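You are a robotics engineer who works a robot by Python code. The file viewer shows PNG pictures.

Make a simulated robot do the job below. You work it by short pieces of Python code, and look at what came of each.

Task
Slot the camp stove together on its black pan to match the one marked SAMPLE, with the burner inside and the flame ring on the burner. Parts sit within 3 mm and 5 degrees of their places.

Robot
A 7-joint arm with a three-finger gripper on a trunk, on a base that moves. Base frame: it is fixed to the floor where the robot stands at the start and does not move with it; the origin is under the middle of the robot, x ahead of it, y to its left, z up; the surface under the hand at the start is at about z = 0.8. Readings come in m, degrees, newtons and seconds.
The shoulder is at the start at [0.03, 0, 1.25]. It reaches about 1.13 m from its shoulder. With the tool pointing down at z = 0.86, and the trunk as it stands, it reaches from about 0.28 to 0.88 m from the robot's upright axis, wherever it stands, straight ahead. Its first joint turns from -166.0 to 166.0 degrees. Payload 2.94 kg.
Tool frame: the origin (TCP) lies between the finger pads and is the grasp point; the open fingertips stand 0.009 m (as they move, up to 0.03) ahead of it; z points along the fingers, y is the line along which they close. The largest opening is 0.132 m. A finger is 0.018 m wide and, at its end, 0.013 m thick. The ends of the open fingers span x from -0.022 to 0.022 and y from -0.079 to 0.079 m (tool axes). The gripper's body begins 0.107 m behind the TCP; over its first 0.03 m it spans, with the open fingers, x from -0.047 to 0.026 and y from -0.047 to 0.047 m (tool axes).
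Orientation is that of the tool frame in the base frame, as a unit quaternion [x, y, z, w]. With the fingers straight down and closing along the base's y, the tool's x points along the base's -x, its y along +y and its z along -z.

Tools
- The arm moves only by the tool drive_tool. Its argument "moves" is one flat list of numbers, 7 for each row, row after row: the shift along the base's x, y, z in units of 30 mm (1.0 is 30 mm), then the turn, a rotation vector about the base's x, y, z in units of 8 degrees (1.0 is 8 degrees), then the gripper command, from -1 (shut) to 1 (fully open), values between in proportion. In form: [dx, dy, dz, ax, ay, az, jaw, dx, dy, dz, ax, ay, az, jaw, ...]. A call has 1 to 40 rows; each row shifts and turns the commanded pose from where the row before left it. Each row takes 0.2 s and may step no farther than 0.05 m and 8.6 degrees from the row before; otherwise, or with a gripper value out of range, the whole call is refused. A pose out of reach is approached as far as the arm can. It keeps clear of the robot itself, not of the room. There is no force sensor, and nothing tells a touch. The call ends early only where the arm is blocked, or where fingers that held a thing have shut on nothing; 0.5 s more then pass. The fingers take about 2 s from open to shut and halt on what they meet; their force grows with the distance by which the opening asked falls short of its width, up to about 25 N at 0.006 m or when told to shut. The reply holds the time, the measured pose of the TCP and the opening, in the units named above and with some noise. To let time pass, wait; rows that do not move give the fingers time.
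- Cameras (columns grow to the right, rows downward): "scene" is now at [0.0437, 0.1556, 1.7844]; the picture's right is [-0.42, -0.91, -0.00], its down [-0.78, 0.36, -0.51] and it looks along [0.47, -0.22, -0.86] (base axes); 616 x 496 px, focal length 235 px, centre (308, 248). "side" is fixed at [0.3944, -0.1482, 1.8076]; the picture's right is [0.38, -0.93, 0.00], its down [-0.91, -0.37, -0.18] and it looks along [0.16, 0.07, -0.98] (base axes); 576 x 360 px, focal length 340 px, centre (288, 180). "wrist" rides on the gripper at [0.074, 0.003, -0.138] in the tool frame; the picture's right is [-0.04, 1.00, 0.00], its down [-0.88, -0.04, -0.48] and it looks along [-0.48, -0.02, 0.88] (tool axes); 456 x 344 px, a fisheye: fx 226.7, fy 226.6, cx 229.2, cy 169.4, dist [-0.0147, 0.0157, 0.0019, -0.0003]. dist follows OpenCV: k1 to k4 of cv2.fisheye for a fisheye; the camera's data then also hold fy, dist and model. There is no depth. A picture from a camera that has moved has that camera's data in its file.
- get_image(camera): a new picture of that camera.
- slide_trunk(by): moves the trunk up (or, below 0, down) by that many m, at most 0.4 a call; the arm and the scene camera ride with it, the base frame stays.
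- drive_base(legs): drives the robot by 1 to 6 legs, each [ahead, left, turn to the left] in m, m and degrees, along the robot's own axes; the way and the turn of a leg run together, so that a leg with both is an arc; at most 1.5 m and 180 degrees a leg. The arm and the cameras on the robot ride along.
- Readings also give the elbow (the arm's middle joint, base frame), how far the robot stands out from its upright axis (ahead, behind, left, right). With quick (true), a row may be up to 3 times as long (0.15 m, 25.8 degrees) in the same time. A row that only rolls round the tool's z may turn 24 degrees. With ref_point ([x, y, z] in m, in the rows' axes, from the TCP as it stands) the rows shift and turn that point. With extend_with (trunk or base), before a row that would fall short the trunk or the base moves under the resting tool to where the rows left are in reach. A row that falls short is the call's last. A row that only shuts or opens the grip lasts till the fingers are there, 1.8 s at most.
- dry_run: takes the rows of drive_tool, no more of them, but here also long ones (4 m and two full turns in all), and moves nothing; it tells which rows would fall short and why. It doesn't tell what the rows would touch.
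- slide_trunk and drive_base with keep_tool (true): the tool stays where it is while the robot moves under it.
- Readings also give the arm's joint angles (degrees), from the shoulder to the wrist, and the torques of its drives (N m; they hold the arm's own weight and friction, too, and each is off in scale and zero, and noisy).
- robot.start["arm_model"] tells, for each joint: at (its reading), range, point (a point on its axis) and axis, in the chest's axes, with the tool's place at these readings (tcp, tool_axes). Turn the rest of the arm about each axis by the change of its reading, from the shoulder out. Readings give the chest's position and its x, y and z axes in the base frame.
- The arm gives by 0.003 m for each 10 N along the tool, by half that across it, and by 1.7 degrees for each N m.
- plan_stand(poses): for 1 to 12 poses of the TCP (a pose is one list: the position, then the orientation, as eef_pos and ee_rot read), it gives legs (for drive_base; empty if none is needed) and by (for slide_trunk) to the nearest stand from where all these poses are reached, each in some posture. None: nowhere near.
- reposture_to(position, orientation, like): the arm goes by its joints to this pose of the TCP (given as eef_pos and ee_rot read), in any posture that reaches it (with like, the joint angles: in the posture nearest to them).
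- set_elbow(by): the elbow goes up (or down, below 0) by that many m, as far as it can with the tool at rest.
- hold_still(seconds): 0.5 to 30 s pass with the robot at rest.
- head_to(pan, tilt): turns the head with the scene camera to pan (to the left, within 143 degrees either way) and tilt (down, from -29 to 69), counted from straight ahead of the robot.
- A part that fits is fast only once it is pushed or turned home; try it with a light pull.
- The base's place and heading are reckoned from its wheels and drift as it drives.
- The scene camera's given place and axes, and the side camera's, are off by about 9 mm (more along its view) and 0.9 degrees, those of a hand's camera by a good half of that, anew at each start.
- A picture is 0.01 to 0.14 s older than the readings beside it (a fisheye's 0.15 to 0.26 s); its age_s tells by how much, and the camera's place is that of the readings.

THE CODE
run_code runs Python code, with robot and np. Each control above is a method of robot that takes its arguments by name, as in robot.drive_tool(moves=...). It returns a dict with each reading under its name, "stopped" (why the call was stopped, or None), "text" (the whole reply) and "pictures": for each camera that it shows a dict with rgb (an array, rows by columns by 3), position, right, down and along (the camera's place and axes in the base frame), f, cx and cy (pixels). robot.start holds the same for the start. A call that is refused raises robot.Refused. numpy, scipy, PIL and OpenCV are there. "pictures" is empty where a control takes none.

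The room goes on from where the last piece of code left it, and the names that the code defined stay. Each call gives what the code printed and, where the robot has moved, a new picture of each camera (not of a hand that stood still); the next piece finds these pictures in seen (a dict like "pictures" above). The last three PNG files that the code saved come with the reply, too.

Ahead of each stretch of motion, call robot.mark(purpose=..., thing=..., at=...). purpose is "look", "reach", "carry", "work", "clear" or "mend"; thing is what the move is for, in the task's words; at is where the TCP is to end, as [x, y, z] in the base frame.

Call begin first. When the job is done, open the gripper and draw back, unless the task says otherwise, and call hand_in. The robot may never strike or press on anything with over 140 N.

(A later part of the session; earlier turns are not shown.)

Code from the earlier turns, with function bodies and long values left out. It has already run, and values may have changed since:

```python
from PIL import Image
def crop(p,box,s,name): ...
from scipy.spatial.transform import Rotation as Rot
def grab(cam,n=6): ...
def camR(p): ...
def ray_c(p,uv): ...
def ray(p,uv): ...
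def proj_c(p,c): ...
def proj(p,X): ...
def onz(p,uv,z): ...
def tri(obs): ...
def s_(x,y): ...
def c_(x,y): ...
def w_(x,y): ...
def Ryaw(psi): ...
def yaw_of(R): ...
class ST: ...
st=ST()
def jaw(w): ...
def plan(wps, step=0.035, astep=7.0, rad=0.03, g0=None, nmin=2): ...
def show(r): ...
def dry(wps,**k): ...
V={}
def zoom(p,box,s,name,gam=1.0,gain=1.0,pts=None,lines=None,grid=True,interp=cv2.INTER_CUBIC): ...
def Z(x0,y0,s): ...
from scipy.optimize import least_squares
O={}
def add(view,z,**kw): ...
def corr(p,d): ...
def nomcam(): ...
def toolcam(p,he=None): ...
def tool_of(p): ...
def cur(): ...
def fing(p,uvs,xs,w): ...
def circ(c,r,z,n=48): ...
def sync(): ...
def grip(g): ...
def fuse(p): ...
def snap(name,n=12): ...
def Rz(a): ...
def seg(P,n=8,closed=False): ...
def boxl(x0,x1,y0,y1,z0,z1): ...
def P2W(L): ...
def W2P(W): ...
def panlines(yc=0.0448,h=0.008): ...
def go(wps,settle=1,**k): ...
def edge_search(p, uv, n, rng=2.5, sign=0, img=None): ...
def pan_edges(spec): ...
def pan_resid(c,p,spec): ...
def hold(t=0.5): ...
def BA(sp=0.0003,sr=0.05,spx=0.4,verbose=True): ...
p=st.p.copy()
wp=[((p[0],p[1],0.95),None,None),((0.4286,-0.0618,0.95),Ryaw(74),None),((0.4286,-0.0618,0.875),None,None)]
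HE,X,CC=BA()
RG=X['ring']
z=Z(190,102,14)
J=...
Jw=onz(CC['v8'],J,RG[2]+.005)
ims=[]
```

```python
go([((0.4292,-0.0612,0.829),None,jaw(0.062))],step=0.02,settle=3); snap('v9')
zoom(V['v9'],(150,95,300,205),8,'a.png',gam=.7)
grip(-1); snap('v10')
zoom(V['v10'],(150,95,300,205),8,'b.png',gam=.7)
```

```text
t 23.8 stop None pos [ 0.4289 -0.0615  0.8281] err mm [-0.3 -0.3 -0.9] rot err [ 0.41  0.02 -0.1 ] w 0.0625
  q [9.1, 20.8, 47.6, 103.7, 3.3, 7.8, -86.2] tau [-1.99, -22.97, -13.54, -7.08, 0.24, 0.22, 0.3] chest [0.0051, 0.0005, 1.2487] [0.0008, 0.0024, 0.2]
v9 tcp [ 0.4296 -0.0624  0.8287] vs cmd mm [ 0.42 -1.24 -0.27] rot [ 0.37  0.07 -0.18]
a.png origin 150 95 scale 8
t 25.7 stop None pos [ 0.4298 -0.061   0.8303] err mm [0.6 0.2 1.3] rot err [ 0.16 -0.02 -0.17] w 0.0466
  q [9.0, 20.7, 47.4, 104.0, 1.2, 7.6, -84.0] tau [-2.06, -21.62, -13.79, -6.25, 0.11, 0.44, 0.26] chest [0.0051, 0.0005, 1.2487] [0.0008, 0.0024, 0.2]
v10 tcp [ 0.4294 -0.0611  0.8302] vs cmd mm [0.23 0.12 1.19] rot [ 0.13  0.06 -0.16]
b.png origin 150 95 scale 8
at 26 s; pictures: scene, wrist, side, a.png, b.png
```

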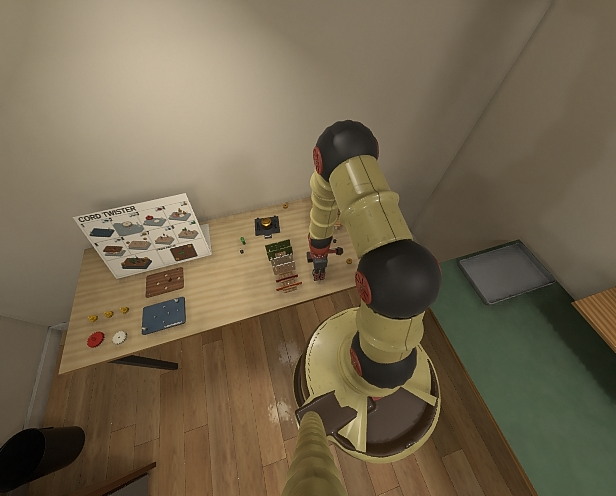

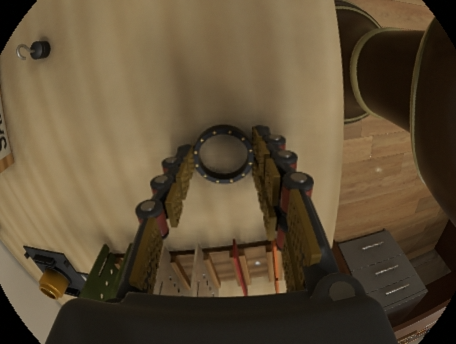

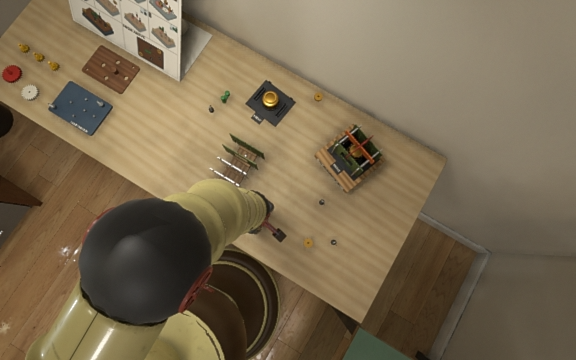

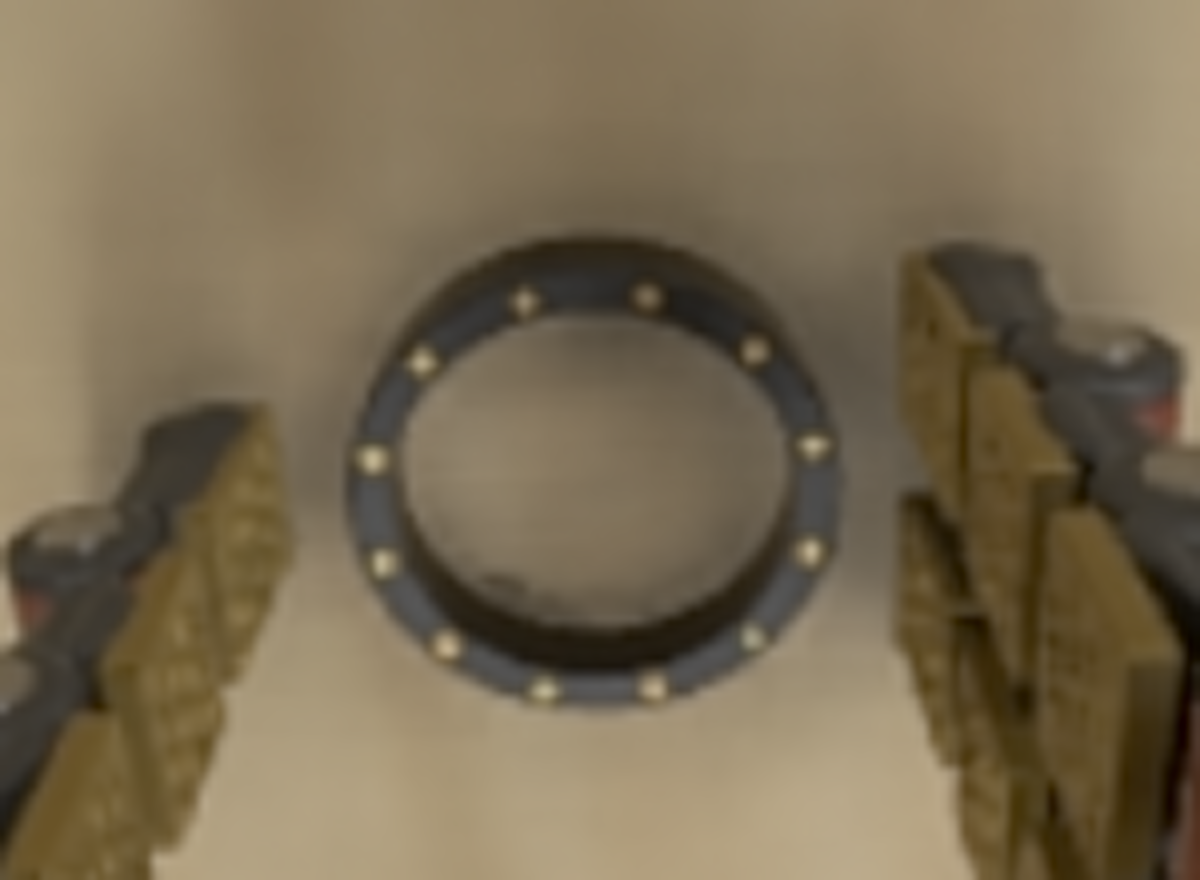

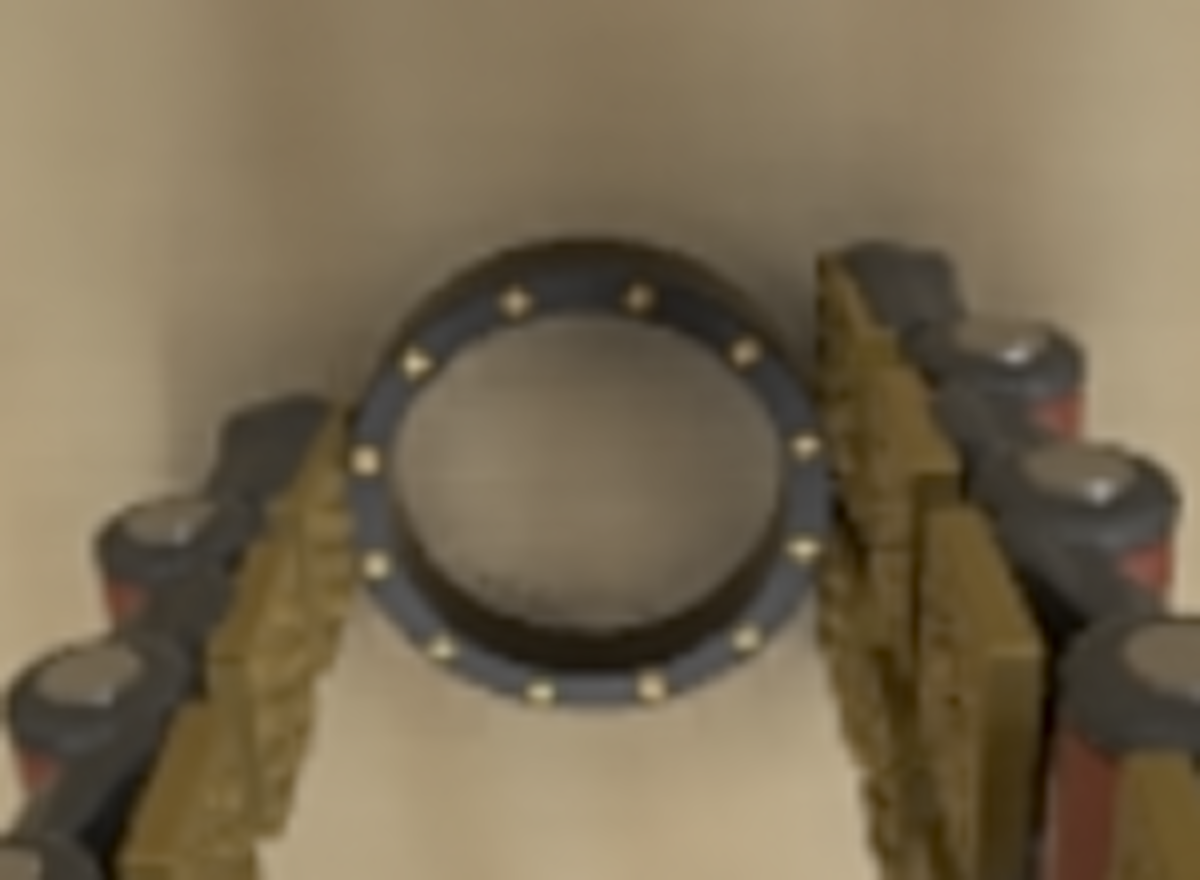

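```python
PAN=np.mean([X[k] for k in('pFR','pFL','pBR','pBL')],0); print(PAN)
robot.mark(purpose='carry',thing='flame ring',at=[0.7757,0.0528,0.870])
wp=[((0.4292,-0.0612,0.955),None,None),((0.7757,0.0528,0.955),None,None),((0.7757,0.0528,0.886),None,None)]
go(wp,rad=0.045,settle=3); snap('v11'); zoom(V['v11'],(140,70,310,215),8,'a.png',gam=.6)
```

```text
[0.7757 0.0528 0.8004]
t 30.5 stop None pos [0.7735 0.0553 0.8854] err mm [-2.2  2.5 -0.6] rot err [ 0.09  0.07 -0.17] w 0.0466
  q [-4.1, 52.7, 21.4, 58.0, 0.1, 47.5, -69.8] tau [-1.65, -38.84, -22.31, -14.54, 0.2, 0.15, 0.22] chest [0.0094, 0.0016, 1.2476] [0.0008, 0.0024, 0.2]
v11 tcp [0.7739 0.0548 0.8857] vs cmd mm [-1.81  2.02 -0.31] rot [ 0.06  0.1  -0.25]
a.png origin 140 70 scale 8
at 31 s; pictures: scene, wrist, side, a.png
```

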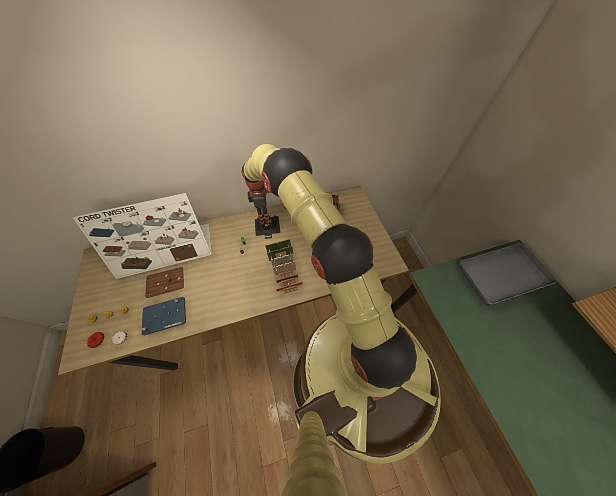

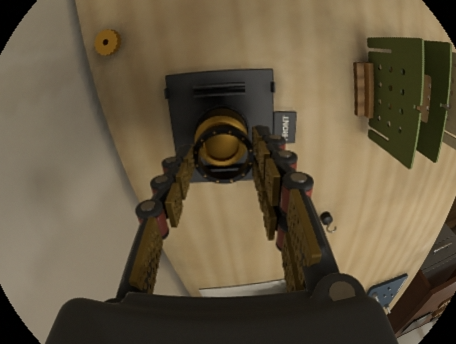

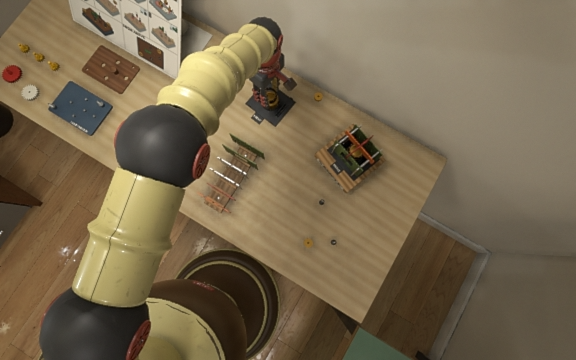

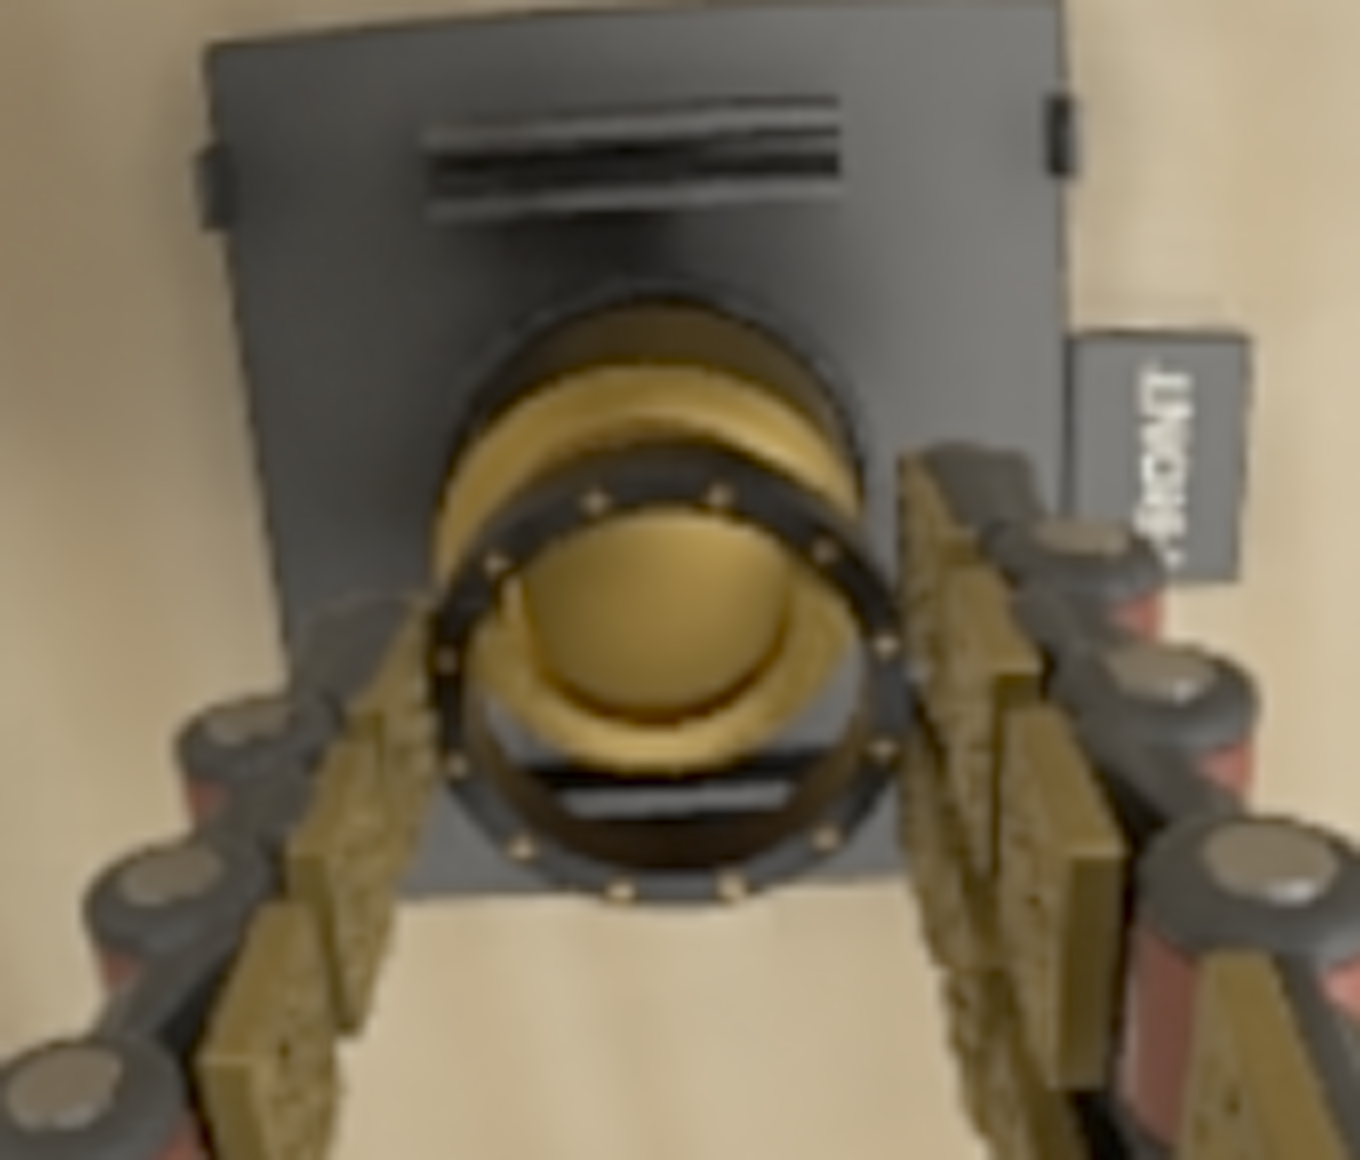

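```python
zoom(V['v11'],(85,20,305,150),6,'a.png',gam=.6)
zoom(V['v11'],(345,25,456,175),8,'b.png',gam=.7)
im1=zoom(V['v9'],(10,30,70,90),8,None,gam=.7); im2=zoom(V['v9'],(15,235,75,295),8,None,gam=.7); im3=zoom(V['v9'],(225,232,285,292),8,None,gam=.7)
Image.fromarray(np.hstack([im1,im2,im3])).save('c.png')
```

```text
a.png origin 85 20 scale 6
b.png origin 345 25 scale 8
at 31 s; pictures: a.png, b.png, c.png
```

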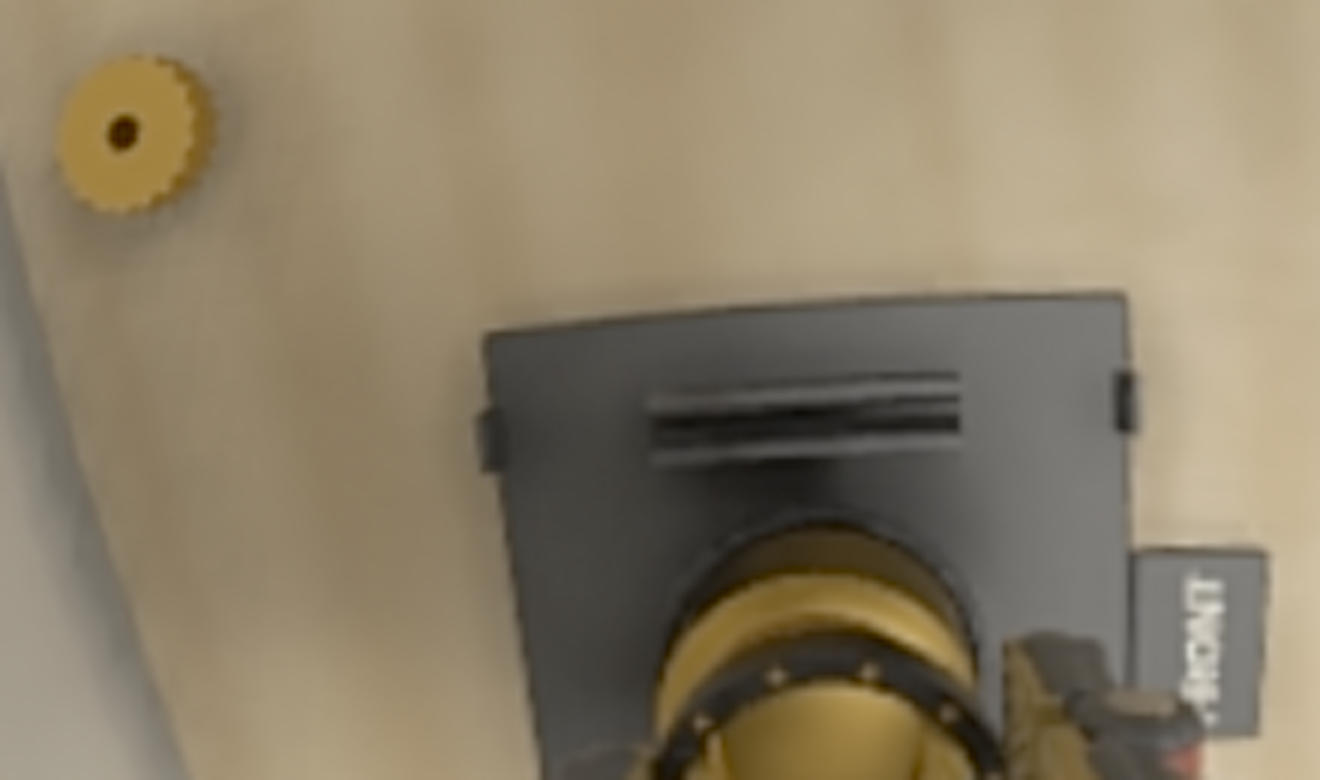

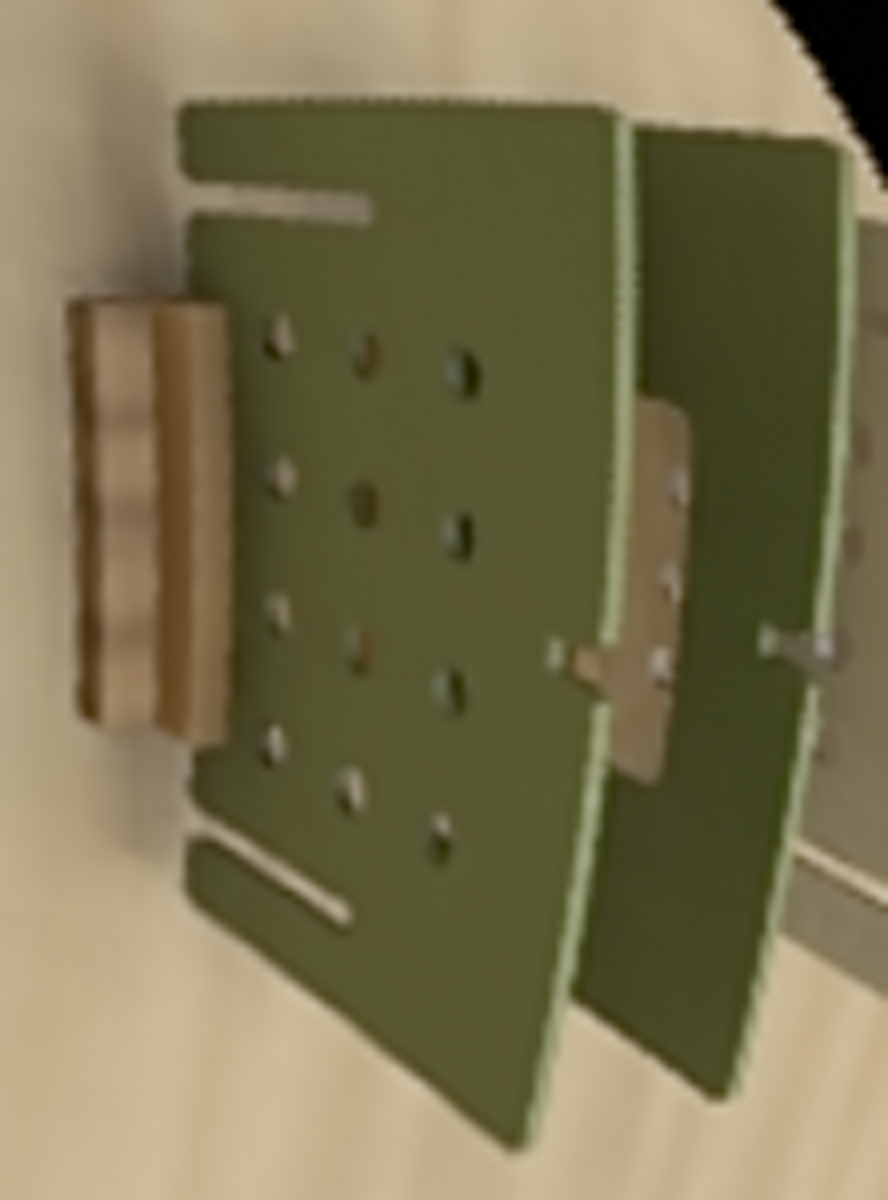

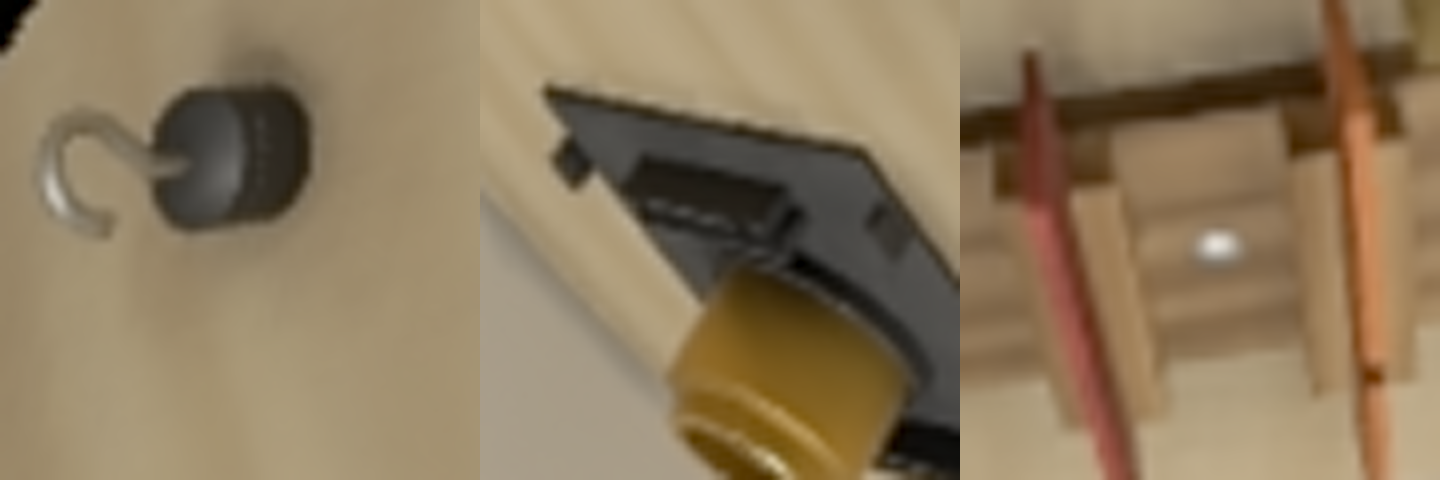

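```python
add('v11',Z(85,20,6),gear2=(123,133),pBR=(483,334),pFR=(1128,292),tabR=(1270,549),tabL=(1259,737))
add('v11',Z(345,25,8),g2R=(627,110),g2L=(526,1160),g1R=(851,143),g1L=(730,1108))
add('v9',Z(10,30,8),hookA=(232,157)); add('v9',Z(15-60,235,8),pBR=(541,87),pFR=(864,149)); add('v9',Z(225-120,232,8),screwN=(1218,245),rdR=(1043,207),orR=(1358,112))
z=Z(150,95,8); J9=np.array([z(*q) for q in[(525,301),(647,296),(755,350),(814,445),(810,551),(753,638),(654,688),(544,689),(447,646),(383,562),(372,458),(422,361)]])
for i in range(0,12,2): O['jet%d'%i]={'v8':J[i],'v9':J9[i]}
HE,X,CC=BA(verbose=['pFR','pFL','pBR','pBL','tabR','tabL','gear2','g2R','g2L','g1R','g1L','jet0','jet6','s1R','s1L','s2R','s2L'])
Jx=np.array([X['jet%d'%i] for i in range(0,12,2)]); print(Jx.mean(0),np.linalg.norm((Jx-Jx.mean(0))[:,:2],axis=1))
PAN=np.mean([X[k] for k in('pFR','pFL','pBR','pBL')],0); print(PAN)
z=Z(140,70,8); J11=np.array([z(*q) for q in[(595,500),(719,496),(824,551),(885,643),(883,747),(826,838),(731,887),(620,891),(521,848),(456,764),(446,660),(496,563)]])
T=toolcam(V['v11']); rj=np.linalg.norm((Jx-Jx.mean(0))[:,:2],axis=1).mean()
def f(x):
    a=x[3]+np.radians(30)*np.arange(12); return (proj(T,Rot.from_rotvec([x[4],x[5],0]).apply(np.c_[rj*np.cos(a),rj*np.sin(a),0*a])+x[:3])-J11).ravel()
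s=least_squares(f,[0,0,.022,-.26,0,0]); print(s.x,np.degrees(s.x[3:]),np.std(s.fun)); ringT=s.x[:3]
def tool_from(c):
    T=toolcam(V['v1']); R=camR(c)@camR(T).T; return c['position']-R@T['position'],R
t,R=tool_from(CC['v11']); print('tool',t,'ring top centre',t+R@ringT)
zb=PAN[2]+0.043
ls=lambda c:[proj(c,q) for q in(circ(PAN,.015,zb),circ(PAN,.019,zb),circ(PAN,.024,zb-.009))]
zoom(V['v11'],(185,100,260,190),12,'a.png',gam=.6,lines=ls(CC['v11']))
zoom(V['v9'],(25,255,85,310),16,'b.png',gam=.6,lines=ls(CC['v9']))
```

```text
he mm [ 3.3644 -3.0503  0.5928] +- [0.2965 0.4132 0.6832] deg [-0.4033  0.3903  0.2962] +- [0.0792 0.0684 0.0591] dz tip -9.785845290272558e-06
side world [ 3.73 -7.5  10.05] [-0.49 -0.08  0.47]
v0 world [ 0.06  0.16 -0.02] [ 0.03 -0.01 -0.02]
v1 world [-1.09 -0.47  0.5 ] [0.07 0.11 0.28]
v11 world [ 0.05 -0.27  0.  ] [-0.02 -0.01 -0.01]
v2 world [ 1.87  1.33 -0.96] [ 0.16  0.01 -0.07]
v3 world [-1.07 -0.42  0.96] [-0.14  0.03 -0.05]
v4 world [-0.33  0.82  0.85] [-0.18 -0.08 -0.17]
v6 world [-0.26  0.6   1.42] [ 0.02 -0.01  0.04]
v7 world [ 0.06  0.1  -0.11] [ 0.01 -0.01  0.01]
v8 world [ 0.03 -0.23 -0.  ] [-0.03 -0.    0.03]
v9 world [-0.2   0.21  0.06] [0.02 0.01 0.02]
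gear2 [ 0.8495 -0.0788  0.8123] [0.7 0.5 1.2] {'v0': 0.1, 'v2': 0.5, 'side': 0.2, 'v8': 0.2, 'v11': 0.4}
s1L [0.5014 0.1163 0.8853] [0.5 0.8 1.1] {'v0': 0.4, 'side': 0.8, 'v3': 0.2}
s1R [0.4875 0.0215 0.8851] [0.4 0.5 0.9] {'v0': 0.2, 'v2': 0.1, 'side': 0.3, 'v3': 0.1, 'v8': 0.2}
s2L [0.5389 0.1111 0.8854] [0.4 0.5 0.9] {'v0': 0.3, 'v2': 0.2, 'side': 0.5, 'v3': 0.2, 'v4': 0.2}
s2R [0.525  0.016  0.8853] [0.4 0.4 0.9] {'v0': 0.2, 'v2': 0.1, 'side': 0.2, 'v3': 0.0, 'v8': 0.2}
g1L [0.5779 0.1141 0.8852] [0.4 0.4 0.9] {'v0': 0.4, 'v2': 0.5, 'side': 0.2, 'v3': 0.5, 'v4': 0.4, 'v11': 0.3}
g1R [0.5615 0.0024 0.8852] [0.4 0.4 0.9] {'v0': 0.6, 'v2': 0.1, 'v3': 0.4, 'v11': 0.1}
pFR [0.7085 0.0082 0.7997] [0.3 0.3 0.9] {'v1': 0.4, 'v2': 0.2, 'side': 0.0, 'v6': 0.0, 'v7': 0.2, 'v8': 0.1, 'v11': 0.1, 'v9': 0.1}
pFL [0.742  0.1266 0.8   ] [0.5 0.5 1.3] {'v1': 0.5, 'side': 0.4, 'v3': 0.2, 'v6': 0.2, 'v7': 0.1}
pBL [0.8424 0.0981 0.8016] [1.1 0.7 1.5] {'v1': 0.1, 'side': 0.2, 'v3': 0.1}
pBR [ 0.8093 -0.0205  0.8008] [0.6 0.4 1.1] {'v1': 0.2, 'v2': 0.3, 'side': 0.1, 'v8': 0.0, 'v11': 0.3, 'v9': 0.4}
tabR [0.6965 0.0573 0.8   ] [0.3 0.3 1.1] {'v1': 0.1, 'v2': 0.2, 'side': 0.1, 'v6': 0.2, 'v7': 0.2, 'v11': 0.0}
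tabL [0.7061 0.0911 0.8003] [0.4 0.4 1.2] {'v1': 0.1, 'v2': 0.1, 'side': 0.5, 'v6': 0.2, 'v7': 0.1, 'v11': 0.1}
g2L [0.6151 0.1087 0.8847] [0.4 0.4 0.8] {'v2': 0.2, 'side': 0.0, 'v3': 0.2, 'v4': 0.2, 'v11': 0.2}
g2R [ 0.599  -0.003   0.8852] [0.4 0.4 0.8] {'v2': 0.3, 'v3': 0.3, 'v4': 0.6, 'v8': 0.1, 'v11': 0.3}
jet0 [ 0.4287 -0.0822  0.8036] [1.1 2.  6.8] {'v8': 0.3, 'v9': 0.2}
jet6 [ 0.4308 -0.0378  0.8037] [0.8 2.5 4.6] {'v8': 0.0, 'v9': 0.0}
[ 0.4296 -0.0598  0.8032] [0.0224 0.0214 0.0222 0.0221 0.0212 0.0224]
[0.7756 0.0531 0.8005]
[-0.0007 -0.0004  0.0226 -0.248   0.0143 -0.003 ] [-14.2101   0.8216  -0.1706] 0.08969981144184692
tool [0.774  0.0545 0.8857] ring top centre [0.7745 0.0551 0.8631]
a.png origin 185 100 scale 12
b.png origin 25 255 scale 16
at 31 s; pictures: a.png, b.png
```

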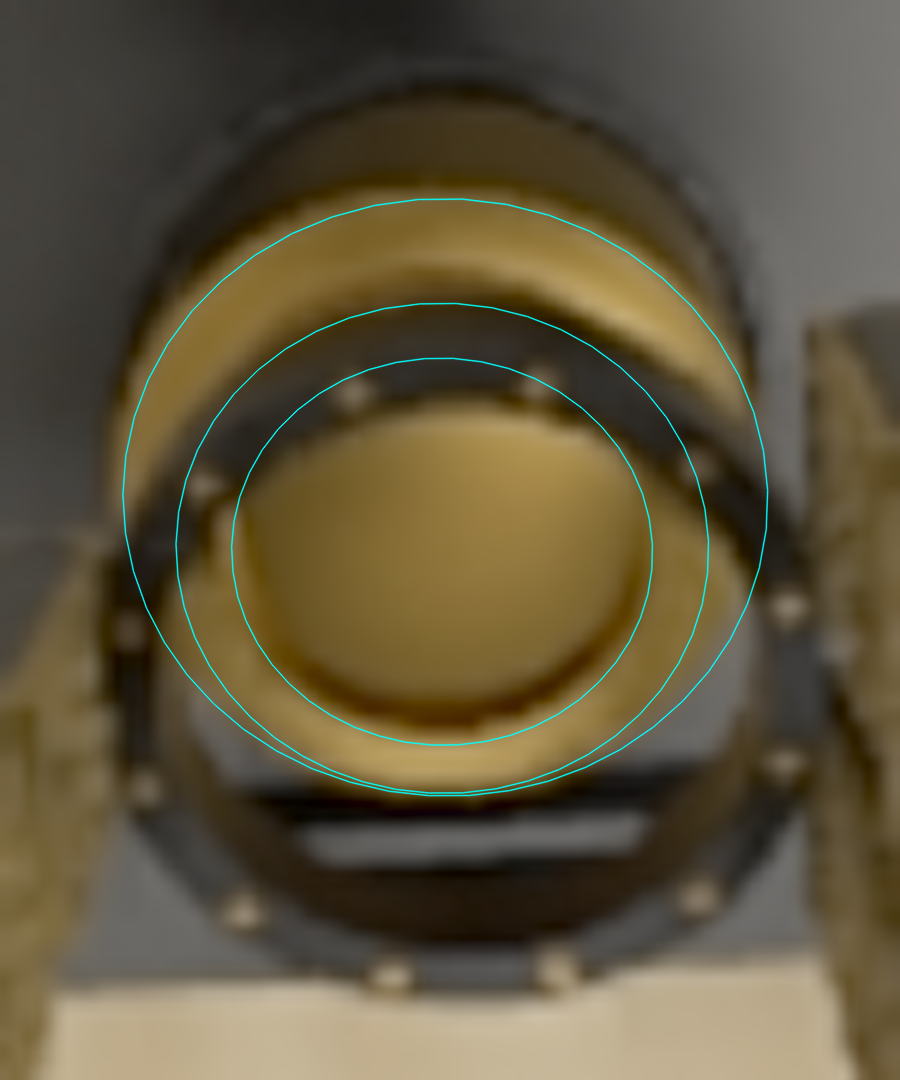

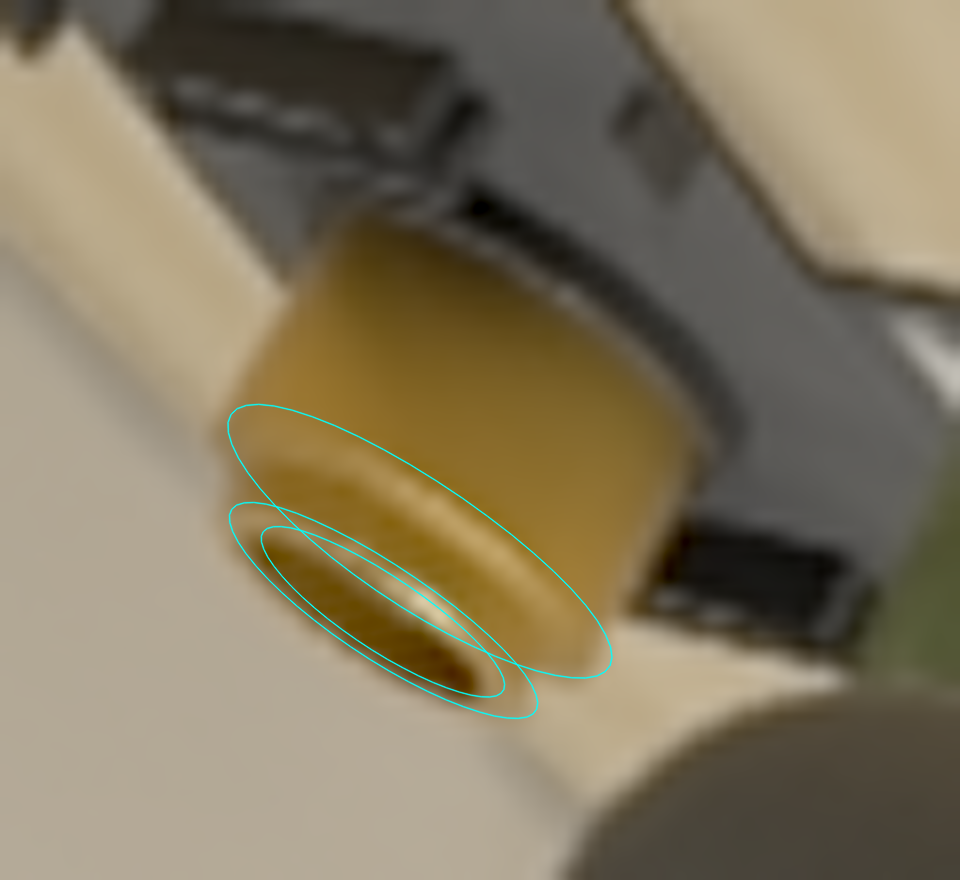

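```python
BUR=np.array([0.7758,0.0521,0.8435])
go([(st.p+[0.0012,-0.0027,-0.008],None,None)],step=0.01,settle=3); snap('v12')
c=corr(V['v12'],HE); t,R=tool_from(c); print('ring',t+R@ringT)
SP74=[('R',-.048,.048),('F',-.036,-.02),('B',-.036,.005),('B',-.06,-.053),('F',-.06,-.053),('L',.02,.034),('L',-.028,-.02)]
print('v11'); pan_resid(CC['v11'],V['v11'],SP74); print('v12'); pan_resid(c,V['v12'],SP74)
ls=lambda c:[proj(c,q) for q in(circ(BUR,.0147,zb),circ(BUR,.019,zb),circ(BUR,.024,zb-.009))]
Image.fromarray(np.hstack([zoom(V['v12'],(188,105,258,190),10,None,gam=.6,lines=l) for l in(None,ls(c))])).save('a.png')
```

```text
t 31.8 stop None pos [0.775  0.0504 0.8791] err mm [-1.9  0.3  1.1] rot err [ 0.09  0.07 -0.17] w 0.0466
  q [-3.7, 53.6, 21.4, 57.4, 0.1, 47.2, -70.2] tau [-2.36, -38.36, -23.22, -15.01, 0.18, 0.24, 0.3] chest [0.0094, 0.0016, 1.2476] [0.0008, 0.0024, 0.2]
v12 tcp [0.7747 0.0497 0.8787] vs cmd mm [-2.15 -0.39  0.73] rot [ 0.06  0.12 -0.18]
ring [0.7753 0.0503 0.8561]
v11
('R', -0.048, 0.048) outward mm 0.3 slope -0.29 sd 0.2
('F', -0.036, -0.02) outward mm 0.1 slope 3.77 sd 0.31
('B', -0.036, 0.005) outward mm 0.96 slope -0.43 sd 0.18
('B', -0.06, -0.053) outward mm 1.08 slope -2.01 sd 0.15
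('F', -0.06, -0.053) outward mm -0.35 slope 3.68 sd 0.15
('L', 0.02, 0.034) outward mm -0.2 slope -1.3 sd 0.11
('L', -0.028, -0.02) outward mm 0.61 slope 3.87 sd 0.17
v12
('R', -0.048, 0.048) outward mm 0.29 slope -0.28 sd 0.21
('F', -0.036, -0.02) outward mm 0.4 slope 3.64 sd 0.3
('B', -0.036, 0.005) outward mm 1.04 slope -0.22 sd 0.14
('B', -0.06, -0.053) outward mm 1.05 slope 1.49 sd 0.15
('F', -0.06, -0.053) outward mm 0.19 slope -3.88 sd 0.16
('L', 0.02, 0.034) outward mm 1.51 slope -0.2 sd 0.16
('L', -0.028, -0.02) outward mm 0.61 slope -2.74 sd 0.11
at 32 s; pictures: scene, wrist, side, a.png
```

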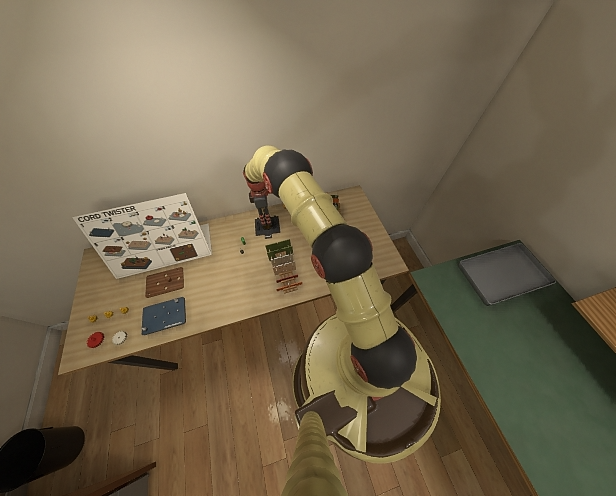

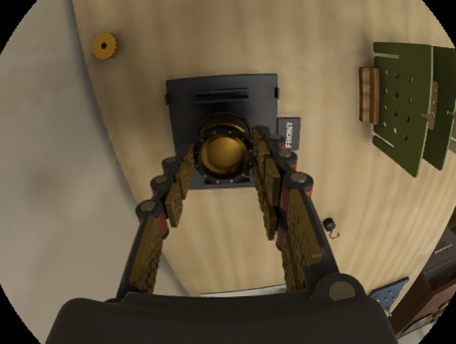

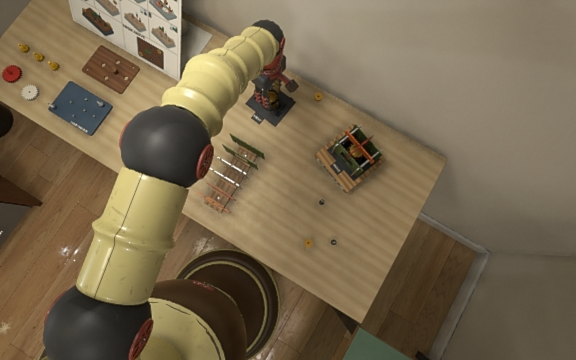

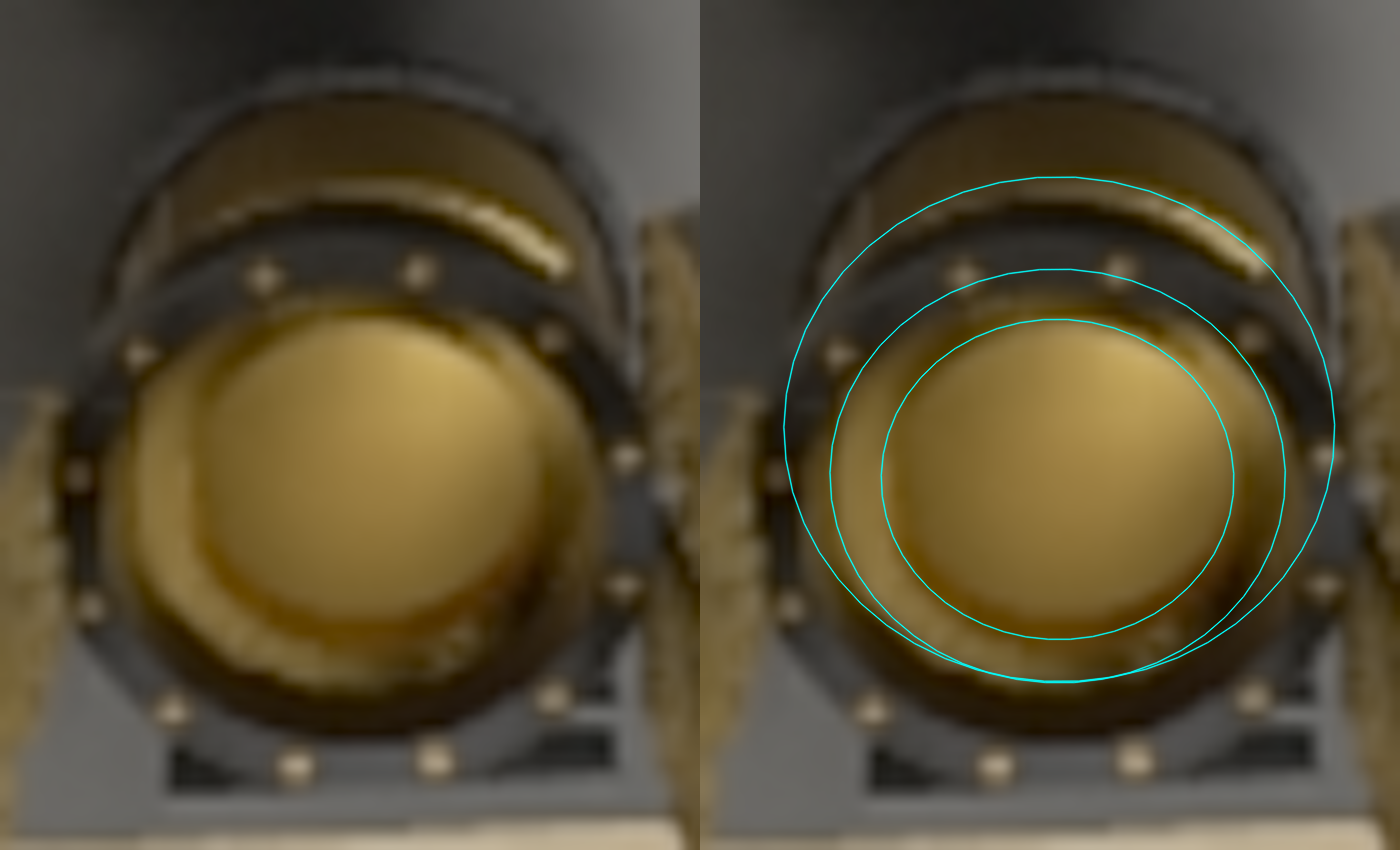

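```python
go([(st.p+[0.0001,0.0015,-0.002],None,None)],step=0.01,settle=3); snap('v13')
c=corr(V['v13'],HE); t,R=tool_from(c); print('ring',t+R@ringT)
pan_resid(c,V['v13'],SP74)
Image.fromarray(np.hstack([zoom(V['v13'],(188,105,258,190),10,None,gam=.6,lines=l) for l in(None,ls(c))])).save('a.png')
```

```text
t 32.9 stop None pos [0.775  0.0524 0.8762] err mm [-2.   0.8  0.2] rot err [ 0.09  0.07 -0.17] w 0.0466
  q [-3.9, 53.7, 21.4, 57.4, 0.1, 47.1, -70.0] tau [-2.46, -38.54, -22.56, -14.56, 0.15, 0.27, 0.27] chest [0.0094, 0.0016, 1.2476] [0.0008, 0.0024, 0.2]
v13 tcp [0.7753 0.0515 0.8759] vs cmd mm [-1.66 -0.1  -0.08] rot [ 0.08  0.08 -0.18]
ring [0.7759 0.0521 0.8533]
('R', -0.048, 0.048) outward mm 0.47 slope -0.34 sd 0.23
('F', -0.036, -0.02) outward mm -1.2 slope -1.74 sd 0.24
('B', -0.036, 0.005) outward mm 2.15 slope 0.15 sd 0.16
('B', -0.06, -0.053) outward mm 2.12 slope 0.68 sd 0.11
('F', -0.06, -0.053) outward mm -0.96 slope -0.06 sd 0.0
('L', 0.02, 0.034) outward mm 0.13 slope -1.42 sd 0.16
('L', -0.028, -0.02) outward mm -0.27 slope 7.7 sd 0.33
at 33 s; pictures: scene, wrist, side, a.png
```

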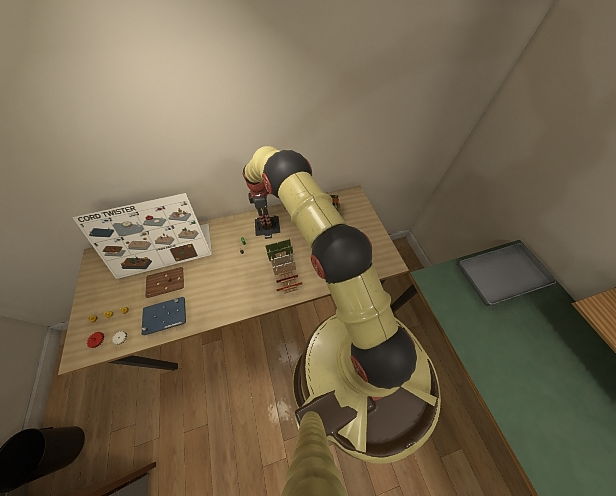

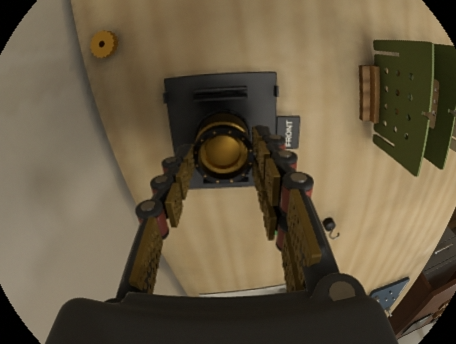

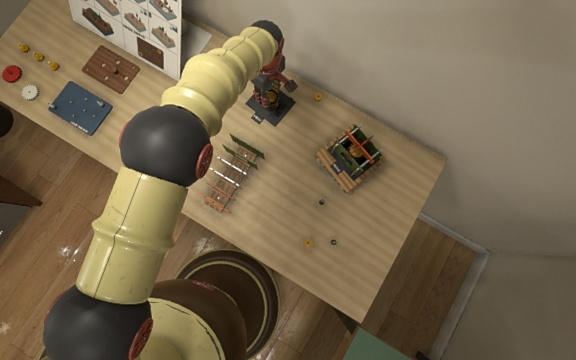

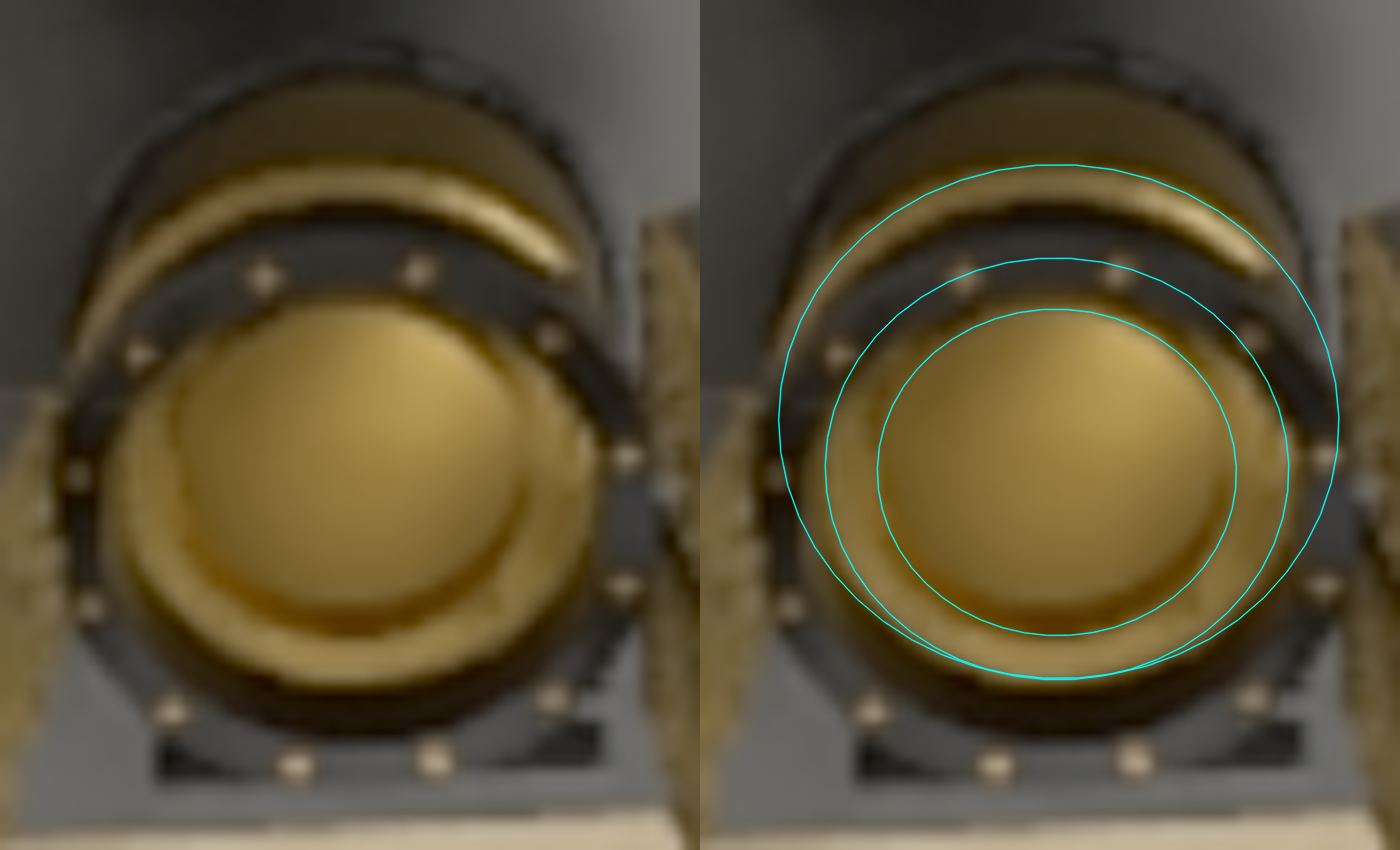

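```python
go([(st.p+[0.0005,-0.0001,-0.002],None,None),(st.p+[0.0005,-0.0001,-0.0072],None,None)],step=0.004,settle=3); snap('v14')
c=corr(V['v14'],HE); t,R=tool_from(c); print('ring',t+R@ringT)
pan_resid(c,V['v14'],SP74)
Image.fromarray(np.hstack([zoom(V['v14'],(188,105,258,190),10,None,gam=.6,lines=l) for l in(None,ls(c))])).save('a.png')
```

```text
t 34.4 stop None pos [0.7766 0.0512 0.8697] err mm [-0.9 -0.3  0.9] rot err [ 0.16 -0.02 -0.17] w 0.0466
  q [-3.8, 54.6, 21.4, 56.8, 0.2, 46.9, -70.2] tau [-2.41, -36.83, -20.9, -13.75, 0.22, 0.26, 0.25] chest [0.009, 0.0015, 1.2476] [0.0008, 0.0024, 0.2]
v14 tcp [0.7767 0.0508 0.8697] vs cmd mm [-0.84 -0.7   0.93] rot [ 0.13  0.07 -0.19]
ring [0.7772 0.0515 0.8471]
('R', -0.048, 0.048) outward mm 0.46 slope -0.28 sd 0.19
('F', -0.036, -0.02) outward mm -0.73 slope 1.39 sd 0.16
('B', -0.036, 0.005) outward mm 2.27 slope 0.05 sd 0.15
('B', -0.06, -0.053) outward mm 2.16 slope 2.33 sd 0.11
('F', -0.06, -0.053) outward mm -0.98 slope -1.4 sd 0.08
('L', 0.02, 0.034) outward mm 0.53 slope -1.77 sd 0.15
('L', -0.028, -0.02) outward mm 0.2 slope -2.67 sd 0.11
at 34 s; pictures: scene, wrist, side, a.png
```

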